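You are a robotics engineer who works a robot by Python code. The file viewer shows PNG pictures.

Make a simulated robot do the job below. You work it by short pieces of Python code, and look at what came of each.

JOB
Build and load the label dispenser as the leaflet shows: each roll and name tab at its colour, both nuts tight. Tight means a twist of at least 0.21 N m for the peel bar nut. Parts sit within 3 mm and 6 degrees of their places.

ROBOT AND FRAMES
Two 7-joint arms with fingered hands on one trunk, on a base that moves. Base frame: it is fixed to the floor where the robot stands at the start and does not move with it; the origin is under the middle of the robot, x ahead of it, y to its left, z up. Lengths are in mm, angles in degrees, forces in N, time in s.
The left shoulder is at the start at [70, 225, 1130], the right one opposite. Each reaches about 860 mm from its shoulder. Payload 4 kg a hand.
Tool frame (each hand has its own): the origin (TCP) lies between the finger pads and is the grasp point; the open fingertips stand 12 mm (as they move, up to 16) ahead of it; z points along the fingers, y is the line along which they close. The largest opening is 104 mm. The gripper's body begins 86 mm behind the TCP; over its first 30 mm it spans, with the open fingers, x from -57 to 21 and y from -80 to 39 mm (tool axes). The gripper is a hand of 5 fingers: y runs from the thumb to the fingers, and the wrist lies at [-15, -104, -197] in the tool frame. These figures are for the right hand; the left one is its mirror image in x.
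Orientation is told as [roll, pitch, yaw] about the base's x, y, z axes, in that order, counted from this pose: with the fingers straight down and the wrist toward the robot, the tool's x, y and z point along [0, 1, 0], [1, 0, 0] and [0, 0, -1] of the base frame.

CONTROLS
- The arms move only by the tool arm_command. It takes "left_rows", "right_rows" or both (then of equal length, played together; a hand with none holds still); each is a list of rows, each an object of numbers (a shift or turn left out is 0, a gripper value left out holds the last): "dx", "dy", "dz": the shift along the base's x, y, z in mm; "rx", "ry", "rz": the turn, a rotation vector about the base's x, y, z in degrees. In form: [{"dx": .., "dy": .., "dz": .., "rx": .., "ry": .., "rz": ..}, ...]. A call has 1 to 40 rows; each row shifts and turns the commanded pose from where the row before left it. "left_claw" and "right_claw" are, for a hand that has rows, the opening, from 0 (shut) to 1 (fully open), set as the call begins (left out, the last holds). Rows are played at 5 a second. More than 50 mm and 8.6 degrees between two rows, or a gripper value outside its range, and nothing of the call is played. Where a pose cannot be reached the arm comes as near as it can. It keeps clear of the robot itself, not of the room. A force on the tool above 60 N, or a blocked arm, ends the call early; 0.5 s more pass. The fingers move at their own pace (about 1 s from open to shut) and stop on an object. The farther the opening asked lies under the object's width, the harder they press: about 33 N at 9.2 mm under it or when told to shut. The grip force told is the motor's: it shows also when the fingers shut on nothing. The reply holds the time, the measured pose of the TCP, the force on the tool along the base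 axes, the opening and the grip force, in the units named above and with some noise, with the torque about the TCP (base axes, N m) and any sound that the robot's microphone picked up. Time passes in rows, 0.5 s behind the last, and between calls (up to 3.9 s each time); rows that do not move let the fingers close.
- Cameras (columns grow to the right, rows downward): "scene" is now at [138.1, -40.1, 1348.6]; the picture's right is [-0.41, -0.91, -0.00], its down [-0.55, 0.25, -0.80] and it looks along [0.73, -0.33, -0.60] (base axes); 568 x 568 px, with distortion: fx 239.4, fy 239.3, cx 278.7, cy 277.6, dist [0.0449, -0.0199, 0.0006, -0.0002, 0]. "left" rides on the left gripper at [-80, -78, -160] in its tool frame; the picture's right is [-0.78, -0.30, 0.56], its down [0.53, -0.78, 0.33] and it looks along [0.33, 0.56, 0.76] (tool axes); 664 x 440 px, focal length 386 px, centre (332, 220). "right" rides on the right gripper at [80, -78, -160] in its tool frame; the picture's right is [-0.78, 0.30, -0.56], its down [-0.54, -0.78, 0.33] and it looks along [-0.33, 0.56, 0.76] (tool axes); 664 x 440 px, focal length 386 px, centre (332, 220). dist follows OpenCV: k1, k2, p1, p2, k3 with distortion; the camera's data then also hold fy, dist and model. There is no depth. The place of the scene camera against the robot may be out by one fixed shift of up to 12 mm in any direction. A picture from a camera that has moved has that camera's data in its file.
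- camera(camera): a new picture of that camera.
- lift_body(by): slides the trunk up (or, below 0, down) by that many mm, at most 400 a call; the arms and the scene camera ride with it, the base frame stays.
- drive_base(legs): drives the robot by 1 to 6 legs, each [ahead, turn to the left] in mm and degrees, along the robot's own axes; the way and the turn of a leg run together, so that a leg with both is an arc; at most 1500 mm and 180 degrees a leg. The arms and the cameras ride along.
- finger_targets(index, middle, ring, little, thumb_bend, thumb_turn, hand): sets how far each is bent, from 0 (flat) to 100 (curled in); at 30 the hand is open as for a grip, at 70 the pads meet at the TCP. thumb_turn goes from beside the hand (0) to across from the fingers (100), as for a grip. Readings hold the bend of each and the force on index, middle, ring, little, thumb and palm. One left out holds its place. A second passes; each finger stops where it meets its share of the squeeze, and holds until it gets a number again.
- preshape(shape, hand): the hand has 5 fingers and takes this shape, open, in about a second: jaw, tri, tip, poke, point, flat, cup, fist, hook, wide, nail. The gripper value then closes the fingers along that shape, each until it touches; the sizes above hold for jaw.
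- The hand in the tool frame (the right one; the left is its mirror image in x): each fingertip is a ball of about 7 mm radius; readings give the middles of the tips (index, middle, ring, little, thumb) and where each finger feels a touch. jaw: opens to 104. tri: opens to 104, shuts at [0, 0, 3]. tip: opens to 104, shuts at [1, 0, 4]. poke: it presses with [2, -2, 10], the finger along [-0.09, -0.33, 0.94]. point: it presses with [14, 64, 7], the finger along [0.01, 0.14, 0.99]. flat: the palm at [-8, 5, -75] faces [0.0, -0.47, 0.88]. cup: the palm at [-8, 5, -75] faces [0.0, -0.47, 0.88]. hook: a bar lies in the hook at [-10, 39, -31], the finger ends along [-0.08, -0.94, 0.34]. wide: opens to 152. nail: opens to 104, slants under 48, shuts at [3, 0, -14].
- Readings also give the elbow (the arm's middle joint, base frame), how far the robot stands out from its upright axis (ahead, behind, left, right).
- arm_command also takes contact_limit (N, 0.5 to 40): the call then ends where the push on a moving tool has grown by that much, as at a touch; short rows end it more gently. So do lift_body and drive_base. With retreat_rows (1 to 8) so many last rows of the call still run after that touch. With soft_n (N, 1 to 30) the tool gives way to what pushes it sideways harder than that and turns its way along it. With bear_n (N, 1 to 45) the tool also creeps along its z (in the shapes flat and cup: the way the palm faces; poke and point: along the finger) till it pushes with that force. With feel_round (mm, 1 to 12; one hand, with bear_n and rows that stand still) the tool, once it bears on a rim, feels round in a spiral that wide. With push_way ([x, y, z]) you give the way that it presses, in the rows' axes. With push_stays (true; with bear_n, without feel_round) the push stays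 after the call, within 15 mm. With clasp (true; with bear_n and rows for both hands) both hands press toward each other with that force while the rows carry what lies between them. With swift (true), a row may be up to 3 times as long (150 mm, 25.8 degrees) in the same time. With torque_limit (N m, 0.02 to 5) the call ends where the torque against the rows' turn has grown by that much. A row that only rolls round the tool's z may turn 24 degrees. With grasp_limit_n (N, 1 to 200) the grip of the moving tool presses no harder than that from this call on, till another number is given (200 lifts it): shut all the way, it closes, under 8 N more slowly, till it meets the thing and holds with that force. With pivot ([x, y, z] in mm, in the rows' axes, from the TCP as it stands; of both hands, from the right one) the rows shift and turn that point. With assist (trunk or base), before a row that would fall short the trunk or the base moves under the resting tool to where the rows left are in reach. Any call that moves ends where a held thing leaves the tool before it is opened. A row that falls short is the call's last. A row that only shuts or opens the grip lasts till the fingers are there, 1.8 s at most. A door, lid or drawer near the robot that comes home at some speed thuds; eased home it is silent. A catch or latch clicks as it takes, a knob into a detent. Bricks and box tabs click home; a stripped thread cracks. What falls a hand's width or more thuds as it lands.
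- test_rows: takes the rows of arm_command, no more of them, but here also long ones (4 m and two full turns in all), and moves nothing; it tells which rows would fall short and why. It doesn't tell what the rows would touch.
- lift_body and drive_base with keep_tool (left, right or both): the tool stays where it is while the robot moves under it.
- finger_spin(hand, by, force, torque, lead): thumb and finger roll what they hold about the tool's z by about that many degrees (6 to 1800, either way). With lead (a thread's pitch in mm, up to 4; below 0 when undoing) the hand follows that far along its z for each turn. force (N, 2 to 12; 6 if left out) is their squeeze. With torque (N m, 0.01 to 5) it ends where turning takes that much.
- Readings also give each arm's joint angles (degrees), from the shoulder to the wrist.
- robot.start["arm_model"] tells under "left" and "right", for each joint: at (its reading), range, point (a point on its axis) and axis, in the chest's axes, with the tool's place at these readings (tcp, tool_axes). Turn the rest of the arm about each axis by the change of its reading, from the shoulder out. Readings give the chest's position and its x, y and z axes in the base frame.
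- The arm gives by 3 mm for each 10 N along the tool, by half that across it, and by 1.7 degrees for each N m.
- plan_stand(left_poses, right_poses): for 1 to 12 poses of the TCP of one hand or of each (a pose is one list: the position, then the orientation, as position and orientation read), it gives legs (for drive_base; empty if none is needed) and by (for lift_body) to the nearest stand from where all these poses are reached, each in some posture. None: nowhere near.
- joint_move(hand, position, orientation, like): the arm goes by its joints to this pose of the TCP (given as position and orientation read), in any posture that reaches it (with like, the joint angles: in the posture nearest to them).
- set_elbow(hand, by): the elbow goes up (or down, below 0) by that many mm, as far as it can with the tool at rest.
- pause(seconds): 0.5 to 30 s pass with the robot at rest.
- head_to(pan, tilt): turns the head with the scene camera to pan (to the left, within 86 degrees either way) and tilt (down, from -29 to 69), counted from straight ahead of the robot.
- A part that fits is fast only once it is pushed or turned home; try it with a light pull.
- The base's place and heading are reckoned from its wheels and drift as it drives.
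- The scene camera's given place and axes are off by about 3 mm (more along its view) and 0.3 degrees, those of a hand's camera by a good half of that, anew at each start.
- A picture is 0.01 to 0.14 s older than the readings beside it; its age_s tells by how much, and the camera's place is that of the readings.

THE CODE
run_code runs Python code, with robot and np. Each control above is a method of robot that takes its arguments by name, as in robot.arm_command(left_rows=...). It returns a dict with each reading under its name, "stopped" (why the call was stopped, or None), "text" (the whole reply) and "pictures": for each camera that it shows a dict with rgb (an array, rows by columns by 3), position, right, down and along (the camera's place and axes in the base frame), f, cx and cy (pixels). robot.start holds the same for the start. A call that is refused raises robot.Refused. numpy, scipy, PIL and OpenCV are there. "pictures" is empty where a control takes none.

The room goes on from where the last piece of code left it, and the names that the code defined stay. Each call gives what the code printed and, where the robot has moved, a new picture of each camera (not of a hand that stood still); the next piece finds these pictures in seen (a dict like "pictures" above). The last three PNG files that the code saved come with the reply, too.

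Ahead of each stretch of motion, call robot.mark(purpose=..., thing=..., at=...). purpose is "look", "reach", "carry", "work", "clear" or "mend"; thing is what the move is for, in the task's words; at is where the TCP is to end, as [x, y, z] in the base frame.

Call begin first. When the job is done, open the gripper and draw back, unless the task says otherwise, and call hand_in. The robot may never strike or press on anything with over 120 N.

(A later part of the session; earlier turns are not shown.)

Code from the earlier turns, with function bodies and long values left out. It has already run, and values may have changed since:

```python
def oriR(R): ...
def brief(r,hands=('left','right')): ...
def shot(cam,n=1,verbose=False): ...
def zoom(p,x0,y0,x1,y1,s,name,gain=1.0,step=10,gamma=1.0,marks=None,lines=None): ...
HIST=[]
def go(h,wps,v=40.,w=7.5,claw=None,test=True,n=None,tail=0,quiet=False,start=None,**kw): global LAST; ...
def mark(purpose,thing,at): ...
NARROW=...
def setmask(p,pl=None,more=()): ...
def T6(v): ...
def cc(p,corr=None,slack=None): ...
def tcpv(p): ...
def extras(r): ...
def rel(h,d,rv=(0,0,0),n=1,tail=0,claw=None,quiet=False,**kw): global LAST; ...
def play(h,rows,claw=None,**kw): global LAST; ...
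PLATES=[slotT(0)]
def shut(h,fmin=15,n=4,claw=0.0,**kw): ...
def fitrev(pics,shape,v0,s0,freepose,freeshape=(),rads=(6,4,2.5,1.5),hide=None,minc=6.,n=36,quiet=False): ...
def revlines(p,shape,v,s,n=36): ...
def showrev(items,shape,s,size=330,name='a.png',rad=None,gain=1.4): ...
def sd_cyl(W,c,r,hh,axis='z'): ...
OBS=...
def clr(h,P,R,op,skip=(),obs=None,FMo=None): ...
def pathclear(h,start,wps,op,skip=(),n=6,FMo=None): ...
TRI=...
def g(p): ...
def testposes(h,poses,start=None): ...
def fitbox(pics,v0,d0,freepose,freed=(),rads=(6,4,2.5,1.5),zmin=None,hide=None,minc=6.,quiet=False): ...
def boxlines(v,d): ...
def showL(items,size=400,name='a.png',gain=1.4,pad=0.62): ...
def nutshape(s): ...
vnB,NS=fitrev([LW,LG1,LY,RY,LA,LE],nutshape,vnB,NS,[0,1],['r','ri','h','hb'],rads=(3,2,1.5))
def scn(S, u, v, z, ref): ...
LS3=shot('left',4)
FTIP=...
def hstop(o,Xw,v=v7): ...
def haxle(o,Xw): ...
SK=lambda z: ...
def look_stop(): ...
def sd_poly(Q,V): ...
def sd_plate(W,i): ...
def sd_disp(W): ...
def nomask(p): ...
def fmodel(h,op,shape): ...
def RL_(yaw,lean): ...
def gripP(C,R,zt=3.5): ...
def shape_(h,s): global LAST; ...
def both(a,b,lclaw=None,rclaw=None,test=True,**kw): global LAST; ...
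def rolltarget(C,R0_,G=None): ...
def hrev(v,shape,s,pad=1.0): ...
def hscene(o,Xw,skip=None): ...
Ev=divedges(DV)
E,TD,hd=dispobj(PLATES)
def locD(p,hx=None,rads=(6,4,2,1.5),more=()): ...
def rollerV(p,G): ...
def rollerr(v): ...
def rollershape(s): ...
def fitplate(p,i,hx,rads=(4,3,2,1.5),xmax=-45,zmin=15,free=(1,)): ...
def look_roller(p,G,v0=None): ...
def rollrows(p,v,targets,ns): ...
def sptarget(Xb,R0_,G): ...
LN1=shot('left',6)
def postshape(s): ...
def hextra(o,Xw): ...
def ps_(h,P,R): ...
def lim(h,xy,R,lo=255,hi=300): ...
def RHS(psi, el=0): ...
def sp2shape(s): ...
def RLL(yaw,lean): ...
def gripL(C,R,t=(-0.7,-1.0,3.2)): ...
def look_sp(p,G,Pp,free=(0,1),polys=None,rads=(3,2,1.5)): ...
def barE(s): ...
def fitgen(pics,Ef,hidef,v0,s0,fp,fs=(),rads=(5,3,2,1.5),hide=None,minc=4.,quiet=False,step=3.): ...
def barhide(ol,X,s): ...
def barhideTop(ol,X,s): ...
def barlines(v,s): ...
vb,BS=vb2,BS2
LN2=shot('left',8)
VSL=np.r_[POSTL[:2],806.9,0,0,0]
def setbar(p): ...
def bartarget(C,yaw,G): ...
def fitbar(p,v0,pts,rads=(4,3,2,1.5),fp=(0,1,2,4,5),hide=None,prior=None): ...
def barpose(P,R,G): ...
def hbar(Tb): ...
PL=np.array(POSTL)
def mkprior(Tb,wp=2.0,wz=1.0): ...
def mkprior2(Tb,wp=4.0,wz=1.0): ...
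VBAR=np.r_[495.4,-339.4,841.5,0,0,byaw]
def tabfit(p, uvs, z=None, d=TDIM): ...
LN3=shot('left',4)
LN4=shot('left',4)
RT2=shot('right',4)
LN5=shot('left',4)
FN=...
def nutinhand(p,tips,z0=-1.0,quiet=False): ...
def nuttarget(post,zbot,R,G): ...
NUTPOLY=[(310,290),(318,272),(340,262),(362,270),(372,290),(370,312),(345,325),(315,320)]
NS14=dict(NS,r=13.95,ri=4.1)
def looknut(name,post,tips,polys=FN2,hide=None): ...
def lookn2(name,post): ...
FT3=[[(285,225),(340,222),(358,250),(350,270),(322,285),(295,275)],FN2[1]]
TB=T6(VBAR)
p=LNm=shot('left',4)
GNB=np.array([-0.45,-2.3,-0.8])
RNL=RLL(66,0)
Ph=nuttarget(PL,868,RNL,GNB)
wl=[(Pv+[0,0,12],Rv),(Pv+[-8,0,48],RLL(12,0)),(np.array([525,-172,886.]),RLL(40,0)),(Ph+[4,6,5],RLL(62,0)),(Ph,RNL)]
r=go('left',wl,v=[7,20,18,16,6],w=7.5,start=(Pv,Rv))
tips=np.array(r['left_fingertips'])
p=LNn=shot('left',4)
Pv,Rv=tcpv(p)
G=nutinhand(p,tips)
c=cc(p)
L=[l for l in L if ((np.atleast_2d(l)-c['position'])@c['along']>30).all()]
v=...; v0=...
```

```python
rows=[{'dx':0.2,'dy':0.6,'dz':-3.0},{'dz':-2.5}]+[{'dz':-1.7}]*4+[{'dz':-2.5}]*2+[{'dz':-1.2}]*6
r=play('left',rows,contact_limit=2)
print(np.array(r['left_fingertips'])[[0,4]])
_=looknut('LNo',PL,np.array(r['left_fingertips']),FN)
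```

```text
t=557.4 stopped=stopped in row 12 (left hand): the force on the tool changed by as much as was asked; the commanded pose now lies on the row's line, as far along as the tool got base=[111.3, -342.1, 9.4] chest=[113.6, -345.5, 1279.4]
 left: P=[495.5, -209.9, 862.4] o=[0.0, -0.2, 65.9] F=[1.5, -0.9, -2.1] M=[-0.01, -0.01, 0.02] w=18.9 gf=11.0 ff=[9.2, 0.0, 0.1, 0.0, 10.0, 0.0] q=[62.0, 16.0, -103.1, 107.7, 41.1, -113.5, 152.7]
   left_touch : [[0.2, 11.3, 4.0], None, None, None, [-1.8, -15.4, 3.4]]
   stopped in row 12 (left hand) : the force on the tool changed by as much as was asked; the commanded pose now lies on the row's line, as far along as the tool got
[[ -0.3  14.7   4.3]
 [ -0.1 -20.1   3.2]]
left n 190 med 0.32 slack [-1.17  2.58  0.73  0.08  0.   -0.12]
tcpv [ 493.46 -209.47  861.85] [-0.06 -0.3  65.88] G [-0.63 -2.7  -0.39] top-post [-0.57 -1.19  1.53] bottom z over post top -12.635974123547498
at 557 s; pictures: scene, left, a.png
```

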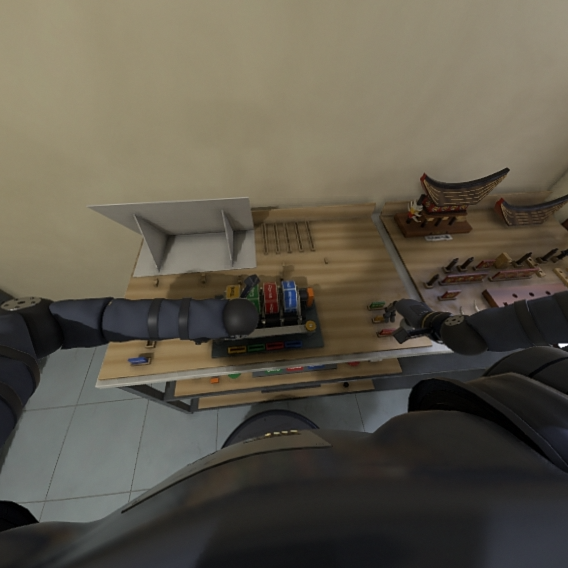

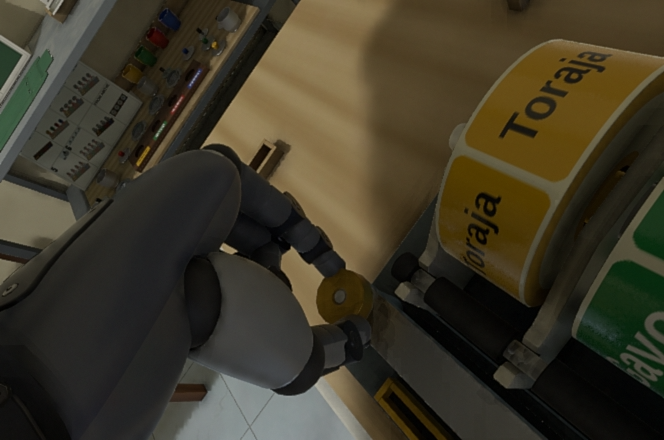

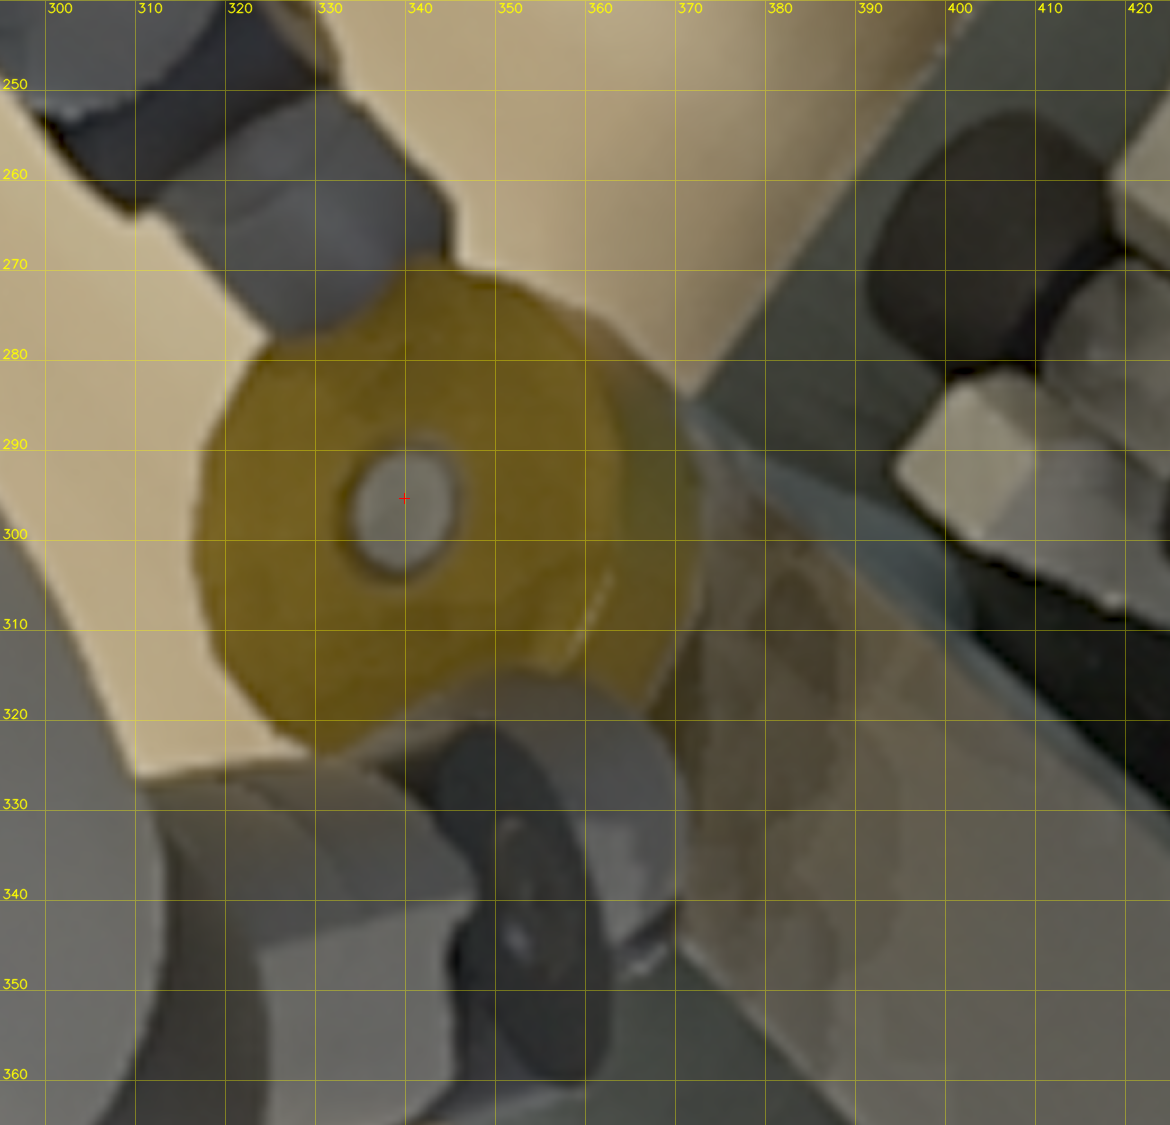

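```python
mark('work','brass nut B on the left post',(494,-209.5,858))
r=robot.finger_spin(hand='left',by=900,force=7,torque=0.07,lead=1.25); LAST=r; HIST.append(r); brief(r,['left']); extras(r)
_=lookn2('LNp',PL)
```

```text
t=610.9 stopped=None base=[111.3, -342.1, 9.4] chest=[112.4, -344.8, 1278.5]
 left: P=[495.2, -208.1, 858.8] o=[0.0, -0.2, 65.9] F=[0.3, -1.0, 0.1] M=[-0.04, -0.04, 0.01] w=27.1 gf=0.2 ff=[0.1, 0.1, 0.0, 0.0, 0.2, 0.0] q=[61.8, 16.1, -103.3, 107.4, 40.8, -113.2, 152.6]
   fingers rolled : 900.0
   strokes : 27
left n 193 med 0.35 slack [-1.92  2.6   0.93  0.2  -0.02 -0.1 ]
tcpv [ 492.76 -208.43  859.04] [-0.12 -0.38 65.97]
[ 493.5 -211.   843.6    0.     0.     0. ] {} sd [0.13] [(41, 0.8)]
nut top 857.7686576457523
at 611 s; pictures: scene, left, a.png
```

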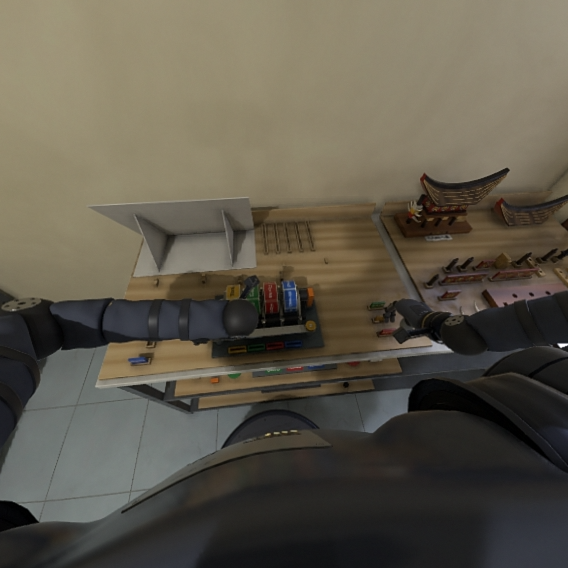

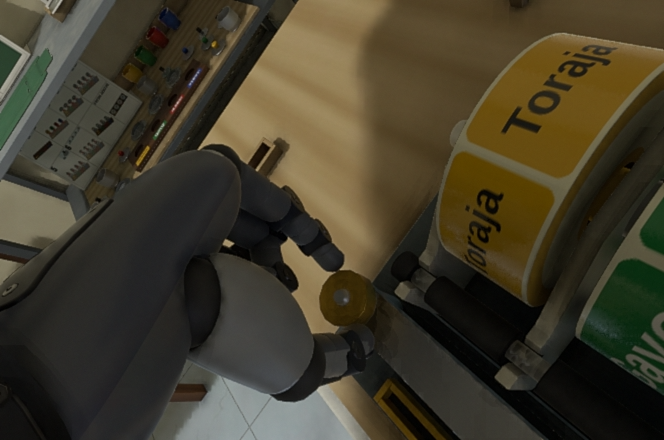

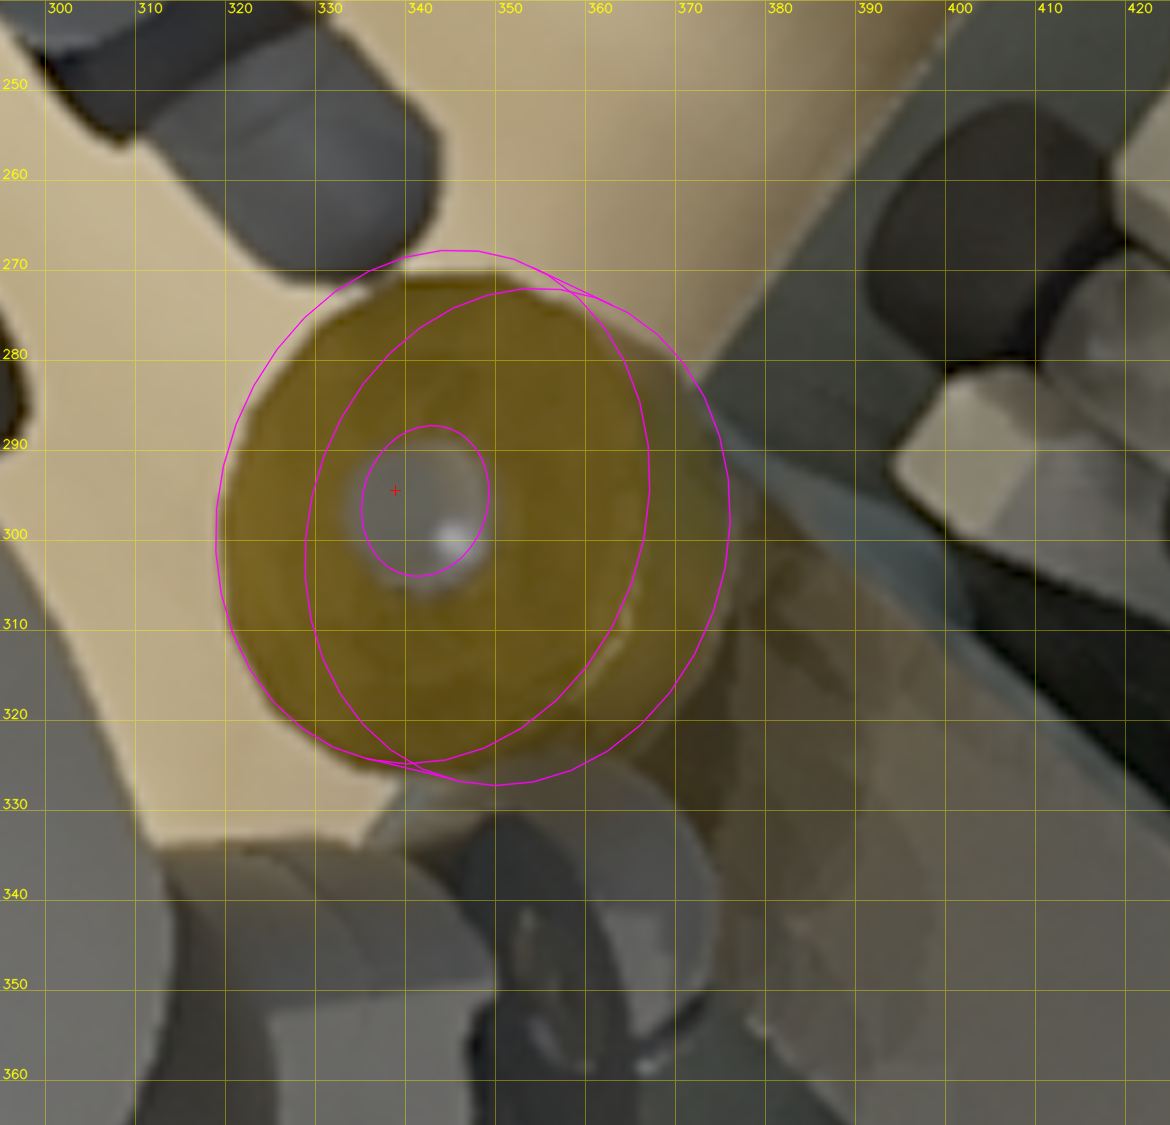

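```python
r=rel('left',(0.7,-1.6,-0.8),n=1)
r=robot.finger_spin(hand='left',by=300,force=7,torque=0.07,lead=1.25); LAST=r; HIST.append(r); brief(r,['left']); extras(r)
_=lookn2('LNq',PL)
```

```text
t=611.5 stopped=None base=[111.3, -342.1, 9.4] chest=[112.5, -344.9, 1278.5]
 left: P=[497.0, -210.3, 858.8] o=[0.0, -0.2, 65.9] F=[-0.7, -0.8, 0.8] M=[-0.01, 0.02, 0.02] w=27.9 gf=0.1 ff=[0.1, 0.0, 0.0, 0.0, 0.3, 0.0] q=[61.7, 15.8, -103.3, 107.0, 40.7, -113.1, 152.5]
t=616.6 stopped=the twist at the wrist rose to the torque asked for base=[111.3, -342.1, 9.4] chest=[112.5, -344.8, 1278.5]
 left: P=[496.8, -210.0, 858.9] o=[0.0, -0.2, 65.9] F=[-0.3, -0.1, 0.2] M=[0.06, -0.03, 0.0] w=29.6 gf=0.0 ff=[0.0, 0.1, 0.1, 0.0, 0.1, 0.0] q=[61.7, 15.8, -103.3, 107.0, 40.7, -113.1, 152.5]
   left_mean force : [-0.09, -0.42, 0.05]
   right_mean force : [0.2, -0.04, -0.15]
   fingers rolled : 35.0
   strokes : 1
left n 186 med 0.31 slack [-0.87  3.12 -0.32  0.09  0.06 -0.06]
tcpv [ 493.51 -209.75  858.07] [-0.05 -0.42 65.99]
[ 493.5  -211.    843.46    0.      0.      0.  ] {} sd [0.13] [(44, 0.77)]
nut top 857.631986418476
at 617 s; pictures: scene, a.png
```

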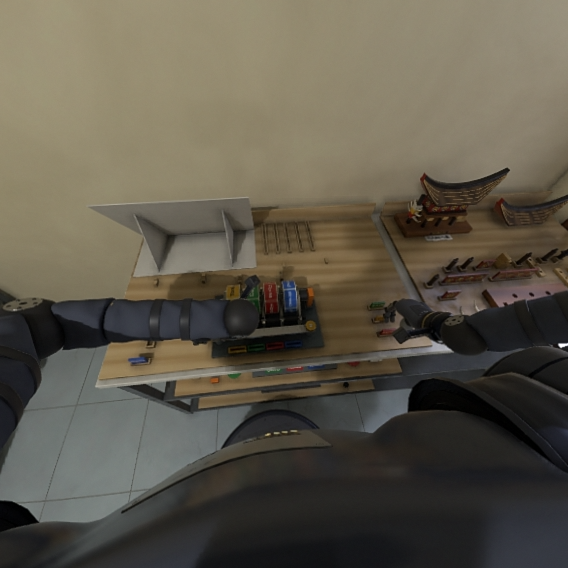

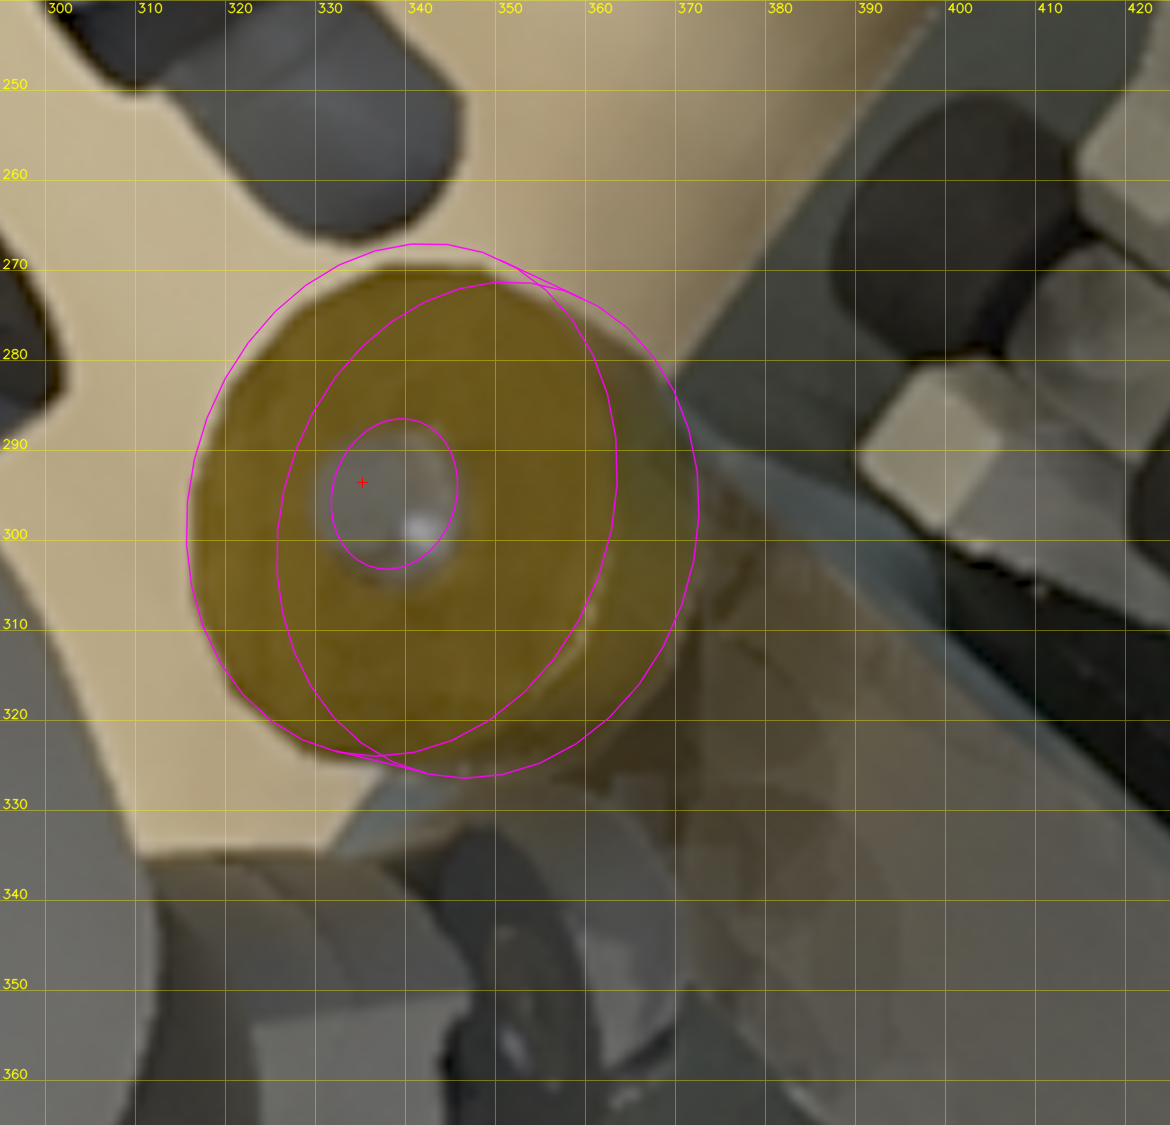

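```python
Pv,Rv=tcpv(LNq)
OBS['nutL']=lambda W:sd_cyl(W,(PL[0],PL[1],853.3),14,4.6)
R74=RLL(74,0); PLc=PL+[-0.3,-0.5,0]; Pg=gripL((PLc[0],PLc[1],853.3),R74,(0,-0.3,3.7)); print(Pg)
print([clr('left',Pg+[0,0,19],R74,op,FMo=fmodel('left',op,'tri')) for op in (104,42)],clr('left',Pg,R74,42,FMo=fmodel('left',42,'tri'),skip=('nutL','bar')))
print(testposes('left',[(Pg+[0,0,19],R74),(Pg,R74),(Pg,RLL(30,0))]))
mark('reach','brass nut B on the left post',Pg)
r=go('left',[(Pv+[0,0,6],Rv),(Pg+[0,0,19],R74)],v=[3.5,7],claw=0.36,start=(Pv,Rv))
r=shape_('left','tri')
r=go('left',[(Pg+[0,0,14],R74),(Pg+[0,0,7],R74)],v=[1.5,3],claw=0.42,start=(Pg+[0,0,19],R74),contact_limit=4,n=7)
p=LNr=shot('left',4); setmask(p,TRI,FT3+[NUTPOLY]); locD(p,hbar(TB),rads=(9,6,4,2,1.5)); Pv,Rv=tcpv(p); print('tcpv',Pv,oriR(Rv),'to go',Pg-Pv)
zoom(cc(p),270,200,430,380,6,'a.png',step=10,gamma=0.6,marks=[PLc],lines=revlines(p,nutshape,np.r_[PLc[:2],843.5,0,0,0],NS14))
```

```text
[ 493.28 -211.21  857.  ]
[(23.5, 'bar', 24), (13.4, 'nutL', 0)] (17.8, 'postL', 24)
every row is in reach
t=617.8 stopped=None base=[111.3, -342.1, 9.4] chest=[112.7, -345.2, 1278.7]
 left: P=[495.2, -210.9, 876.3] o=[0.0, 0.3, 74.0] F=[1.0, 0.1, 0.2] M=[-0.02, 0.01, 0.03] w=34.9 gf=0.1 ff=[0.1, 0.1, 0.0, 0.1, 0.1, 0.1] q=[64.2, 14.6, -101.8, 106.2, 48.5, -115.4, 160.0]
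  true [ 495.61 -209.98  876.56] [ 0.1   0.28 74.04] err [2.33 1.23 0.56]
t=620.6 stopped=None base=[111.3, -342.1, 9.4] chest=[112.5, -344.8, 1278.7]
 left: P=[496.0, -211.4, 866.1] o=[0.0, 0.4, 73.8] F=[-0.2, -0.2, 0.4] M=[0.02, -0.02, 0.01] w=42.9 gf=0.1 ff=[0.0, 0.0, 0.1, 0.0, 0.0, 0.0] q=[63.2, 14.3, -102.6, 104.7, 47.2, -114.1, 159.6]
  true [ 496.63 -211.47  864.87] [ 0.05  0.36 73.96] err [ 3.35 -0.26  0.87]
left n 128 med 0.29 slack [-1.84  1.77 -1.52  0.   -0.15 -0.06]
tcpv [ 494.07 -212.31  866.73] [ 0.13  0.26 74.05] to go [-0.79  1.1  -9.73]
at 621 s; pictures: scene, left, a.png
```

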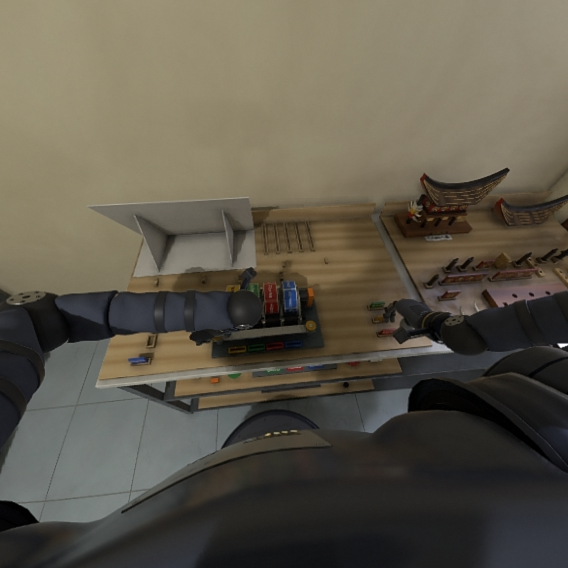

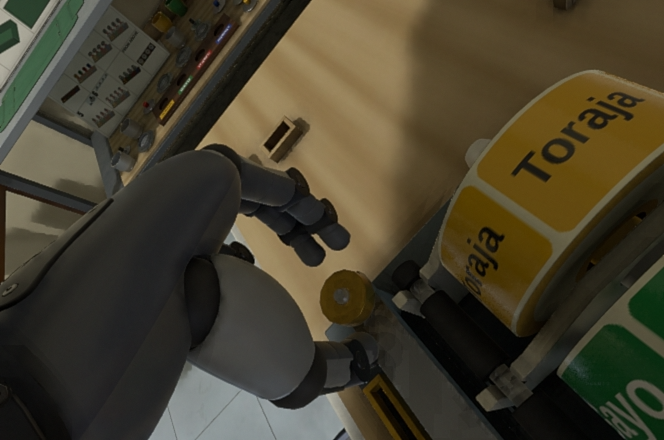

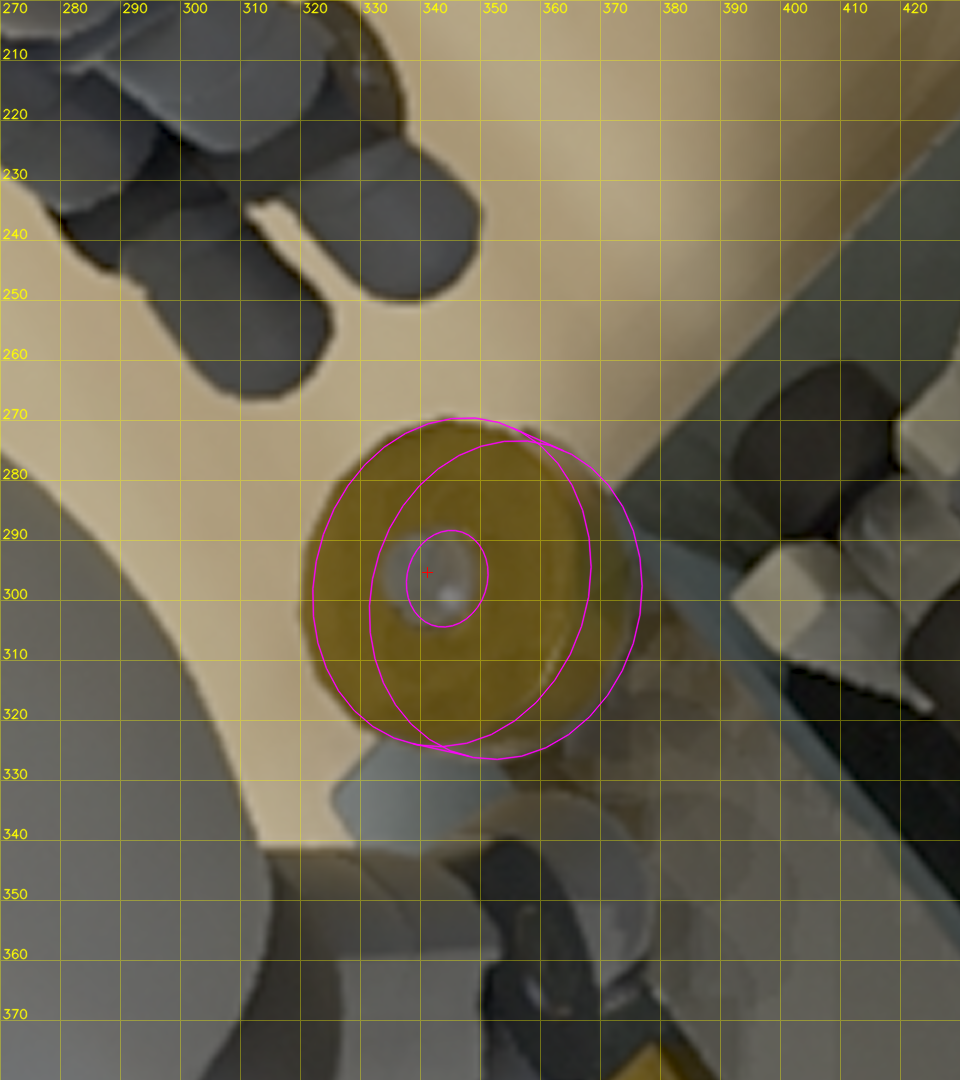

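```python
r=play('left',[{'dx':-0.8,'dy':0.8,'dz':-3.5},{'dx':-0.3,'dy':0.3,'dz':-3.2},{'dz':-2.3}],contact_limit=3)
r=shut('left',fmin=15,n=5,grasp_limit_n=24)
p=LNs=shot('left',4); setmask(p,TRI,FT3+[NUTPOLY]); locD(p,hbar(TB)); Pv,Rv=tcpv(p); print('tcpv',Pv,oriR(Rv)); print('post in tool',Rv.T@(PL-Pv))
zoom(cc(p),270,200,430,380,6,'a.png',step=10,gamma=0.6,marks=[PL])
```

```text
t=621.6 stopped=None base=[111.3, -342.1, 9.4] chest=[112.5, -344.7, 1278.7]
 left: P=[494.0, -211.0, 854.6] o=[0.0, 0.4, 73.8] F=[-0.1, -1.1, -0.3] M=[0.02, 0.0, 0.0] w=43.2 gf=0.0 ff=[0.0, 0.0, 0.0, 0.0, 0.0, 0.0] q=[62.3, 14.4, -103.2, 104.0, 46.2, -113.3, 159.6]
t=623.7 stopped=None base=[111.3, -342.1, 9.4] chest=[112.6, -345.0, 1278.7]
 left: P=[494.1, -211.3, 854.4] o=[0.0, 0.4, 73.9] F=[-1.4, 0.4, -0.1] M=[0.03, -0.01, 0.0] w=15.4 gf=24.7 ff=[12.6, 9.2, 0.1, 0.0, 22.6, 0.0] q=[62.3, 14.3, -103.2, 104.0, 46.2, -113.3, 159.7]
  tips [[-8.5, 16.2, 3.8], [9.4, 14.3, 4.3], [25.2, -5.5, -63.6], [35.8, -5.4, -69.8], [1.1, -18.2, 3.7]]
   left_mean force : [-0.51, 0.19, 0.17]
   left_touch : [[-8.4, 11.3, 3.3], [8.2, 9.7, 3.9], None, None, [0.7, -13.1, 2.7]]
   right_mean force : [-0.09, 0.01, -0.04]
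left n 126 med 0.31 slack [-1.85  1.63 -0.9   0.06 -0.14 -0.04]
tcpv [ 491.76 -211.16  856.79] [ 0.19  0.19 74.11]
post in tool [-1.62  0.62 -3.92]
at 624 s; pictures: scene, left, a.png
```

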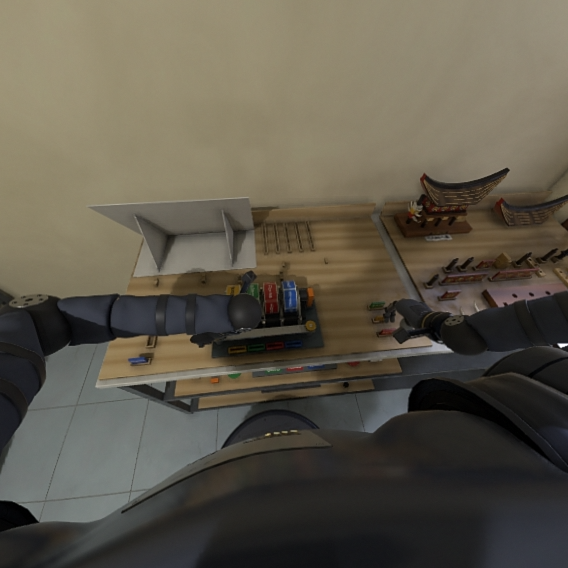

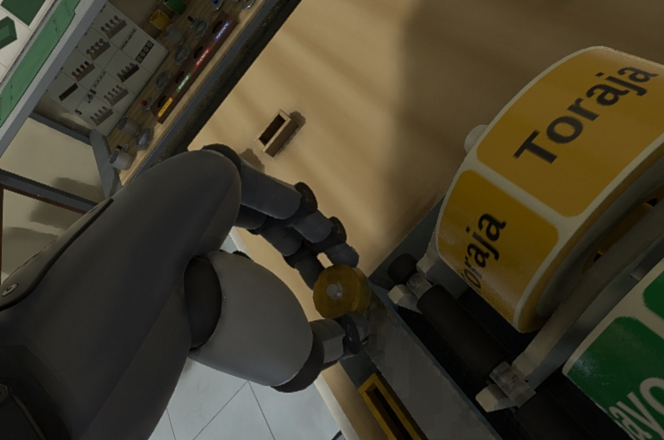

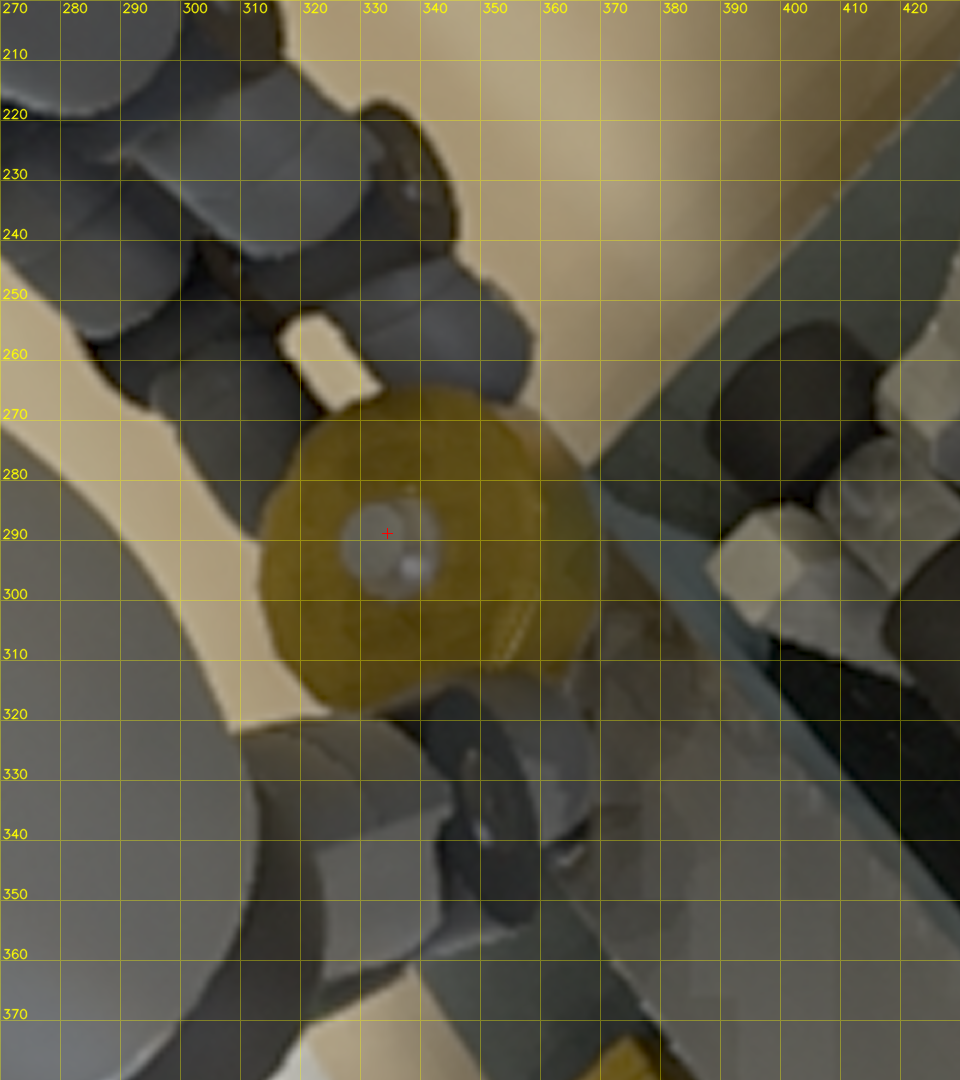

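```python
mark('work','brass nut B on the left post',(494,-211,856))
rows=[{'rz':-2.0}]*21+[{'dx':0.0}]*2
r=play('left',rows,torque_limit=0.28)
tips=np.array(r['left_fingertips']); print(tips[[0,1,4]])
p=LNt=shot('left',4); setmask(p,TRI,FT3+[NUTPOLY]); locD(p,hbar(TB)); Pv,Rv=tcpv(p); print('tcpv',Pv,oriR(Rv)); print('post in tool',Rv.T@(PL-Pv))
zoom(cc(p),270,200,430,380,6,'a.png',step=10,gamma=0.6,marks=[PL])
```

```text
t=630.5 stopped=None base=[111.3, -342.1, 9.4] chest=[112.5, -344.6, 1280.0]
 left: P=[493.6, -209.4, 853.8] o=[0.4, 0.4, 32.7] F=[-3.3, 2.0, 0.6] M=[-0.02, -0.01, 0.27] w=14.7 gf=24.1 ff=[13.2, 18.6, 0.1, 0.1, 24.3, 0.1] q=[72.1, 20.2, -118.7, 117.0, 30.5, -94.7, 135.0]
   left_mean force : [-3.27, 2.54, 0.5]
   left_touch : [[-5.5, 12.9, 4.8], [6.6, 9.5, 4.5], None, None, [-0.6, -12.6, 2.8]]
   right_mean force : [-0.1, 0.11, -0.12]
[[ -8.7  15.9   3.6]
 [  9.   13.1   3.8]
 [ -2.6 -17.8   2.6]]
left n 223 med 0.27 slack [-1.22 -0.59  0.26  0.14 -0.1  -0.04]
tcpv [ 495.8  -208.31  855.9 ] [ 0.45  0.22 32.67]
post in tool [-0.98 -3.41 -4.8 ]
at 631 s; pictures: scene, left, a.png
```

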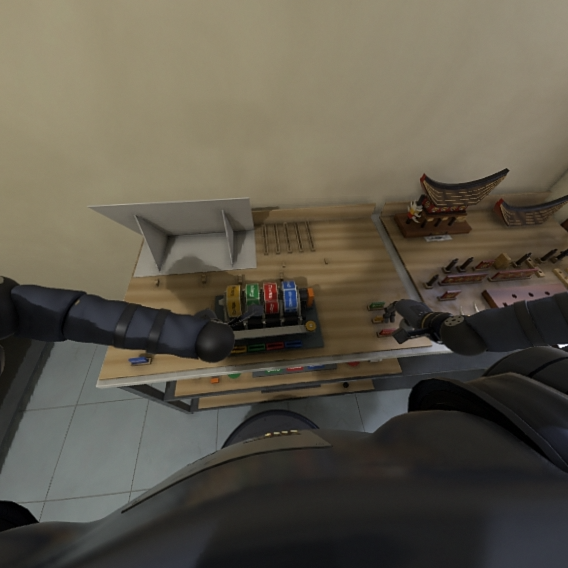

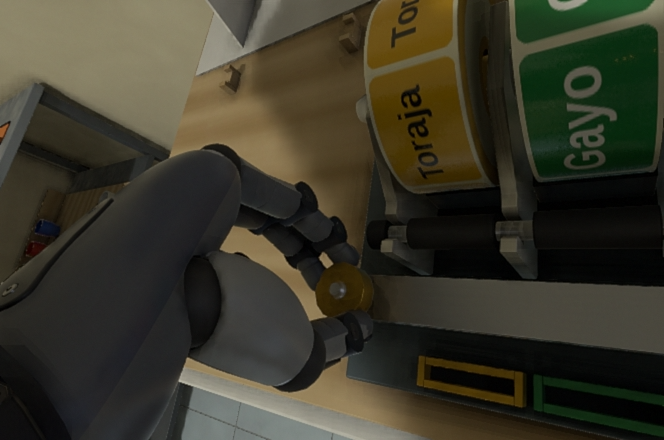

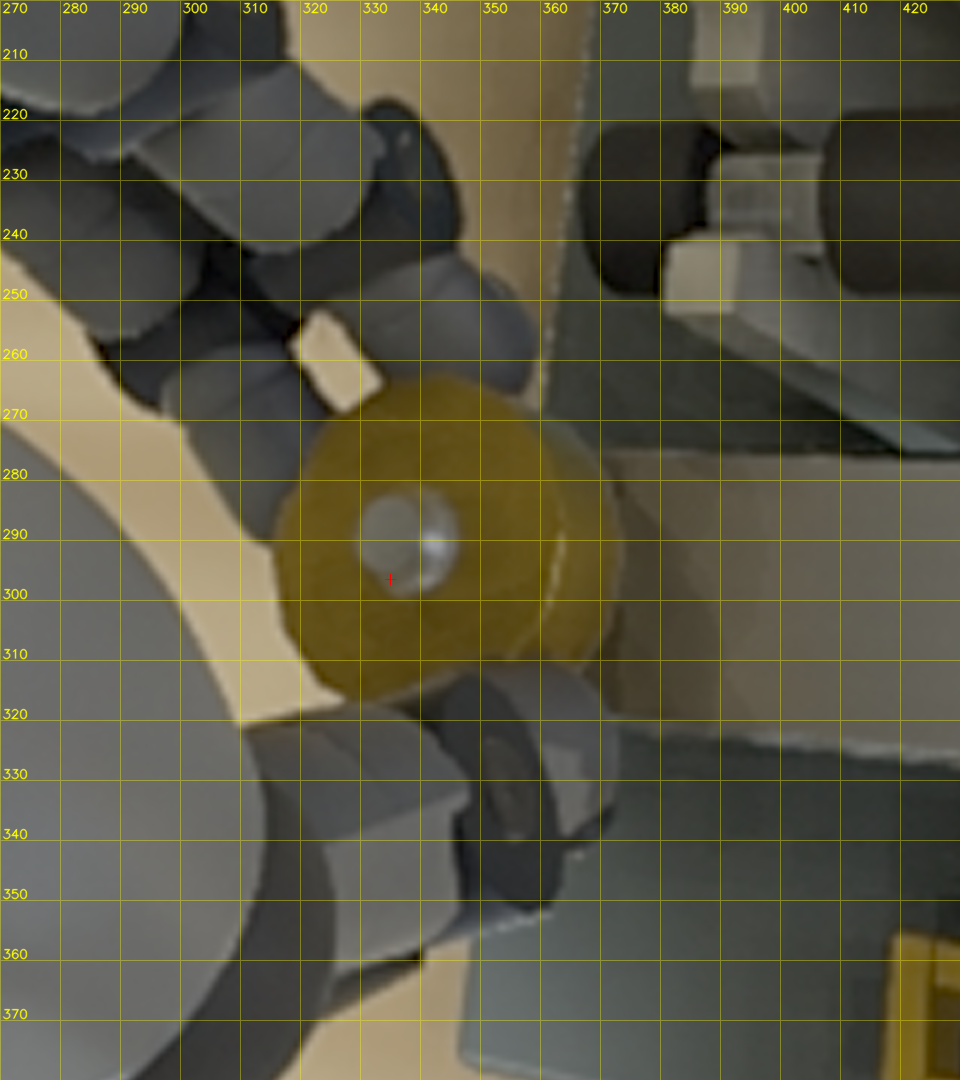

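```python
r=play('left',[{'rz':-1.5}]*4+[{'dx':0.0}]*1,torque_limit=0.05)
tips=np.array(r['left_fingertips']); print(tips[[0,1,4]])
p=LNu=shot('left',4); setmask(p,TRI,FT3+[NUTPOLY]); locD(p,hbar(TB),rads=(12,9,6,4,2,1.5)); Pv,Rv=tcpv(p); print('tcpv',Pv,oriR(Rv)); print('post in tool',Rv.T@(PL-Pv))
c=cc(p); L=list(E@TD[1].T+TD[0])+barlines(VBAR,BS)+revlines(p,postshape,VSL,{})
for T2 in PLATES: L+=list(Ev@T2[1].T+T2[0])
L=[l for l in L if ((np.atleast_2d(l)-c['position'])@c['along']>30).all()]
zoom(c,260,0,664,440,2.8,'a.png',step=0,gamma=0.65,lines=L)
```

```text
t=631.6 stopped=None base=[111.3, -342.1, 9.4] chest=[112.5, -344.5, 1280.0]
 left: P=[493.4, -209.1, 853.7] o=[0.4, 0.5, 26.6] F=[-2.9, 1.4, 0.8] M=[0.03, 0.03, 0.3] w=14.1 gf=23.8 ff=[12.0, 18.0, 0.1, 0.0, 23.6, 0.0] q=[73.3, 21.5, -120.5, 118.5, 27.9, -91.2, 131.0]
   left_touch : [[-7.6, 11.6, 4.3], [6.3, 10.1, 3.8], None, None, [-1.5, -12.5, 3.1]]
[[-10.4  14.9   3.5]
 [  9.   13.1   3.8]
 [ -2.6 -17.8   2.6]]
left n 332 med 0.3 slack [-0.45  2.01  0.24 -0.02 -0.42  0.06]
tcpv [ 492.23 -208.05  854.56] [ 0.79  0.19 26.78]
post in tool [-3.12 -0.22 -6.18]
at 632 s; pictures: scene, left, a.png
```

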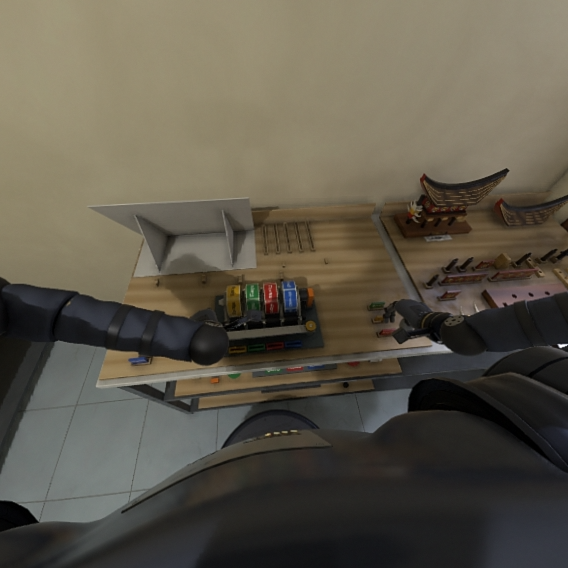

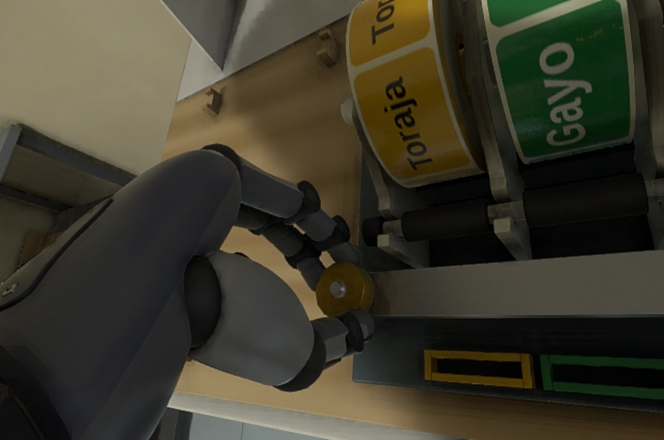

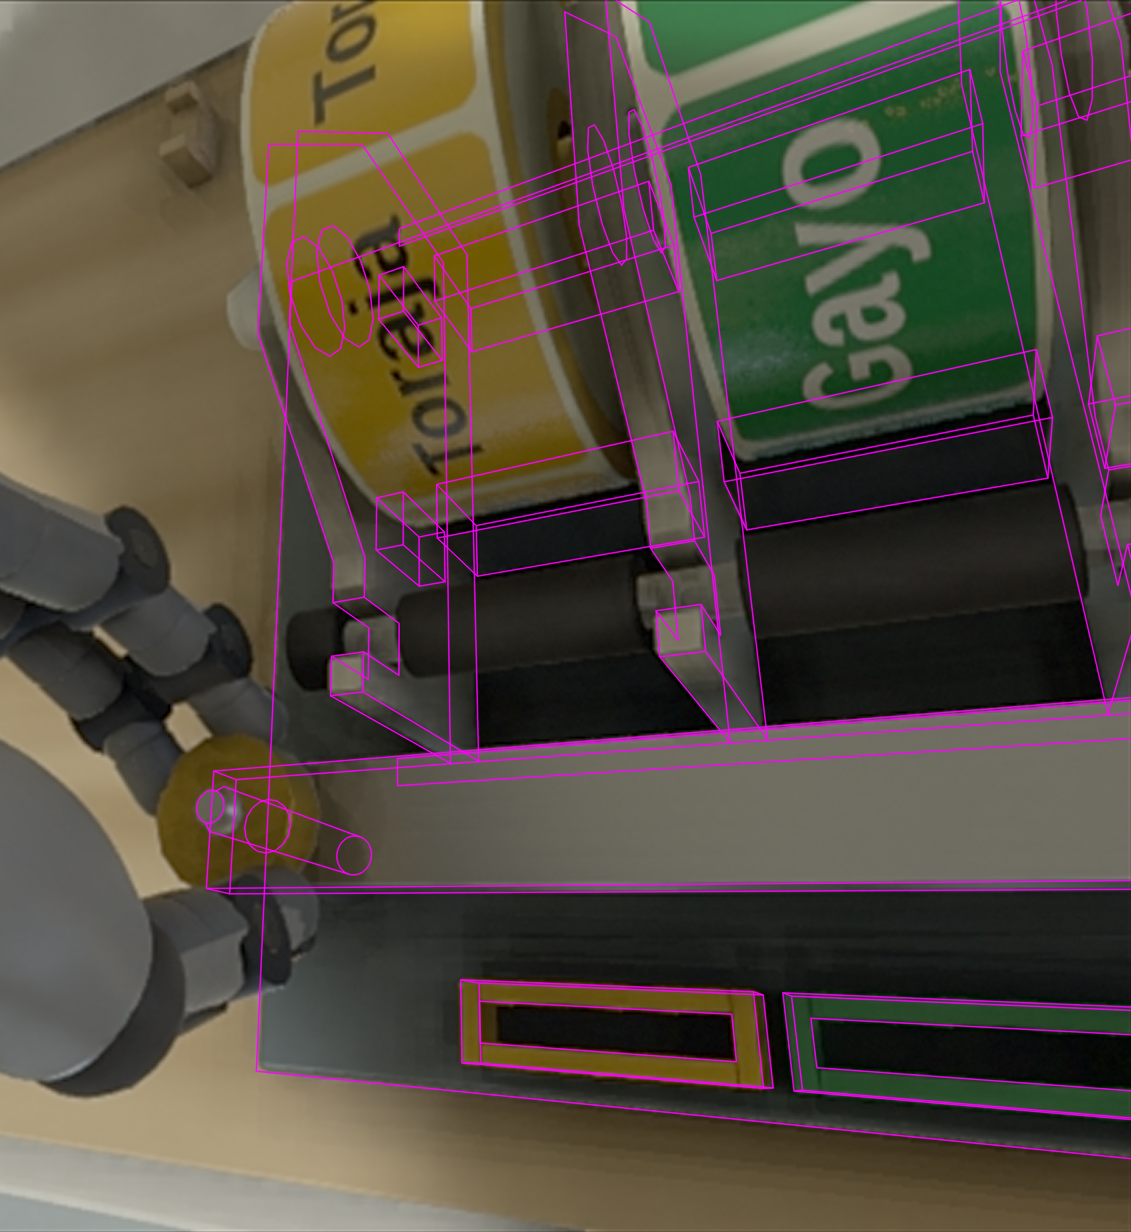

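```python
for q in (LN1,LN2,LN3,LN4,LN5): setmask(q,NARROW,FTIP)
vb0=np.r_[458.7,-3.6,794,0,0,1.0]
vblue,dtab=fitbox([LN1,LN3,LN4,LN5,LS3],vb0,[6,40,31.5],(0,1,3,4,5),(0,1,2),rads=(4,3,2,1.5),zmin=11,minc=3)
vblue2,dtab2=fitbox([LN3,LN4,LN5],vb0,[6,40,31.5],(0,1,5),(0,1,2),rads=(4,3,2,1.5),zmin=11,minc=3)
showL([(q,boxlines(vblue,dtab)) for q in (LN1,LN3,LN4,LN5,LS3)],size=450,gain=1.8)
zoom(LN5,390,210,540,330,8,'b.png',step=10,gamma=0.6)
zoom(RT2,230,150,380,350,6,'c.png',step=10,gamma=0.7)
```

```text
[457.33  -4.8  794.    -2.22   1.43   0.07] [ 5.84 37.38 35.96] sd [0.13 0.13 0.27 0.24 0.11 0.04 0.11 0.15] [(52, 0.31), (61, 0.81), (65, 0.5), (47, 0.29), (66, 0.27)]
[460.69  -2.18 794.     0.     0.     1.26] [ 8.6  40.15 26.07] sd [0.34 0.14 0.15 0.07 0.27 0.93] [(59, 0.29), (57, 0.28), (41, 0.64)]
at 632 s; pictures: a.png, b.png, c.png
```

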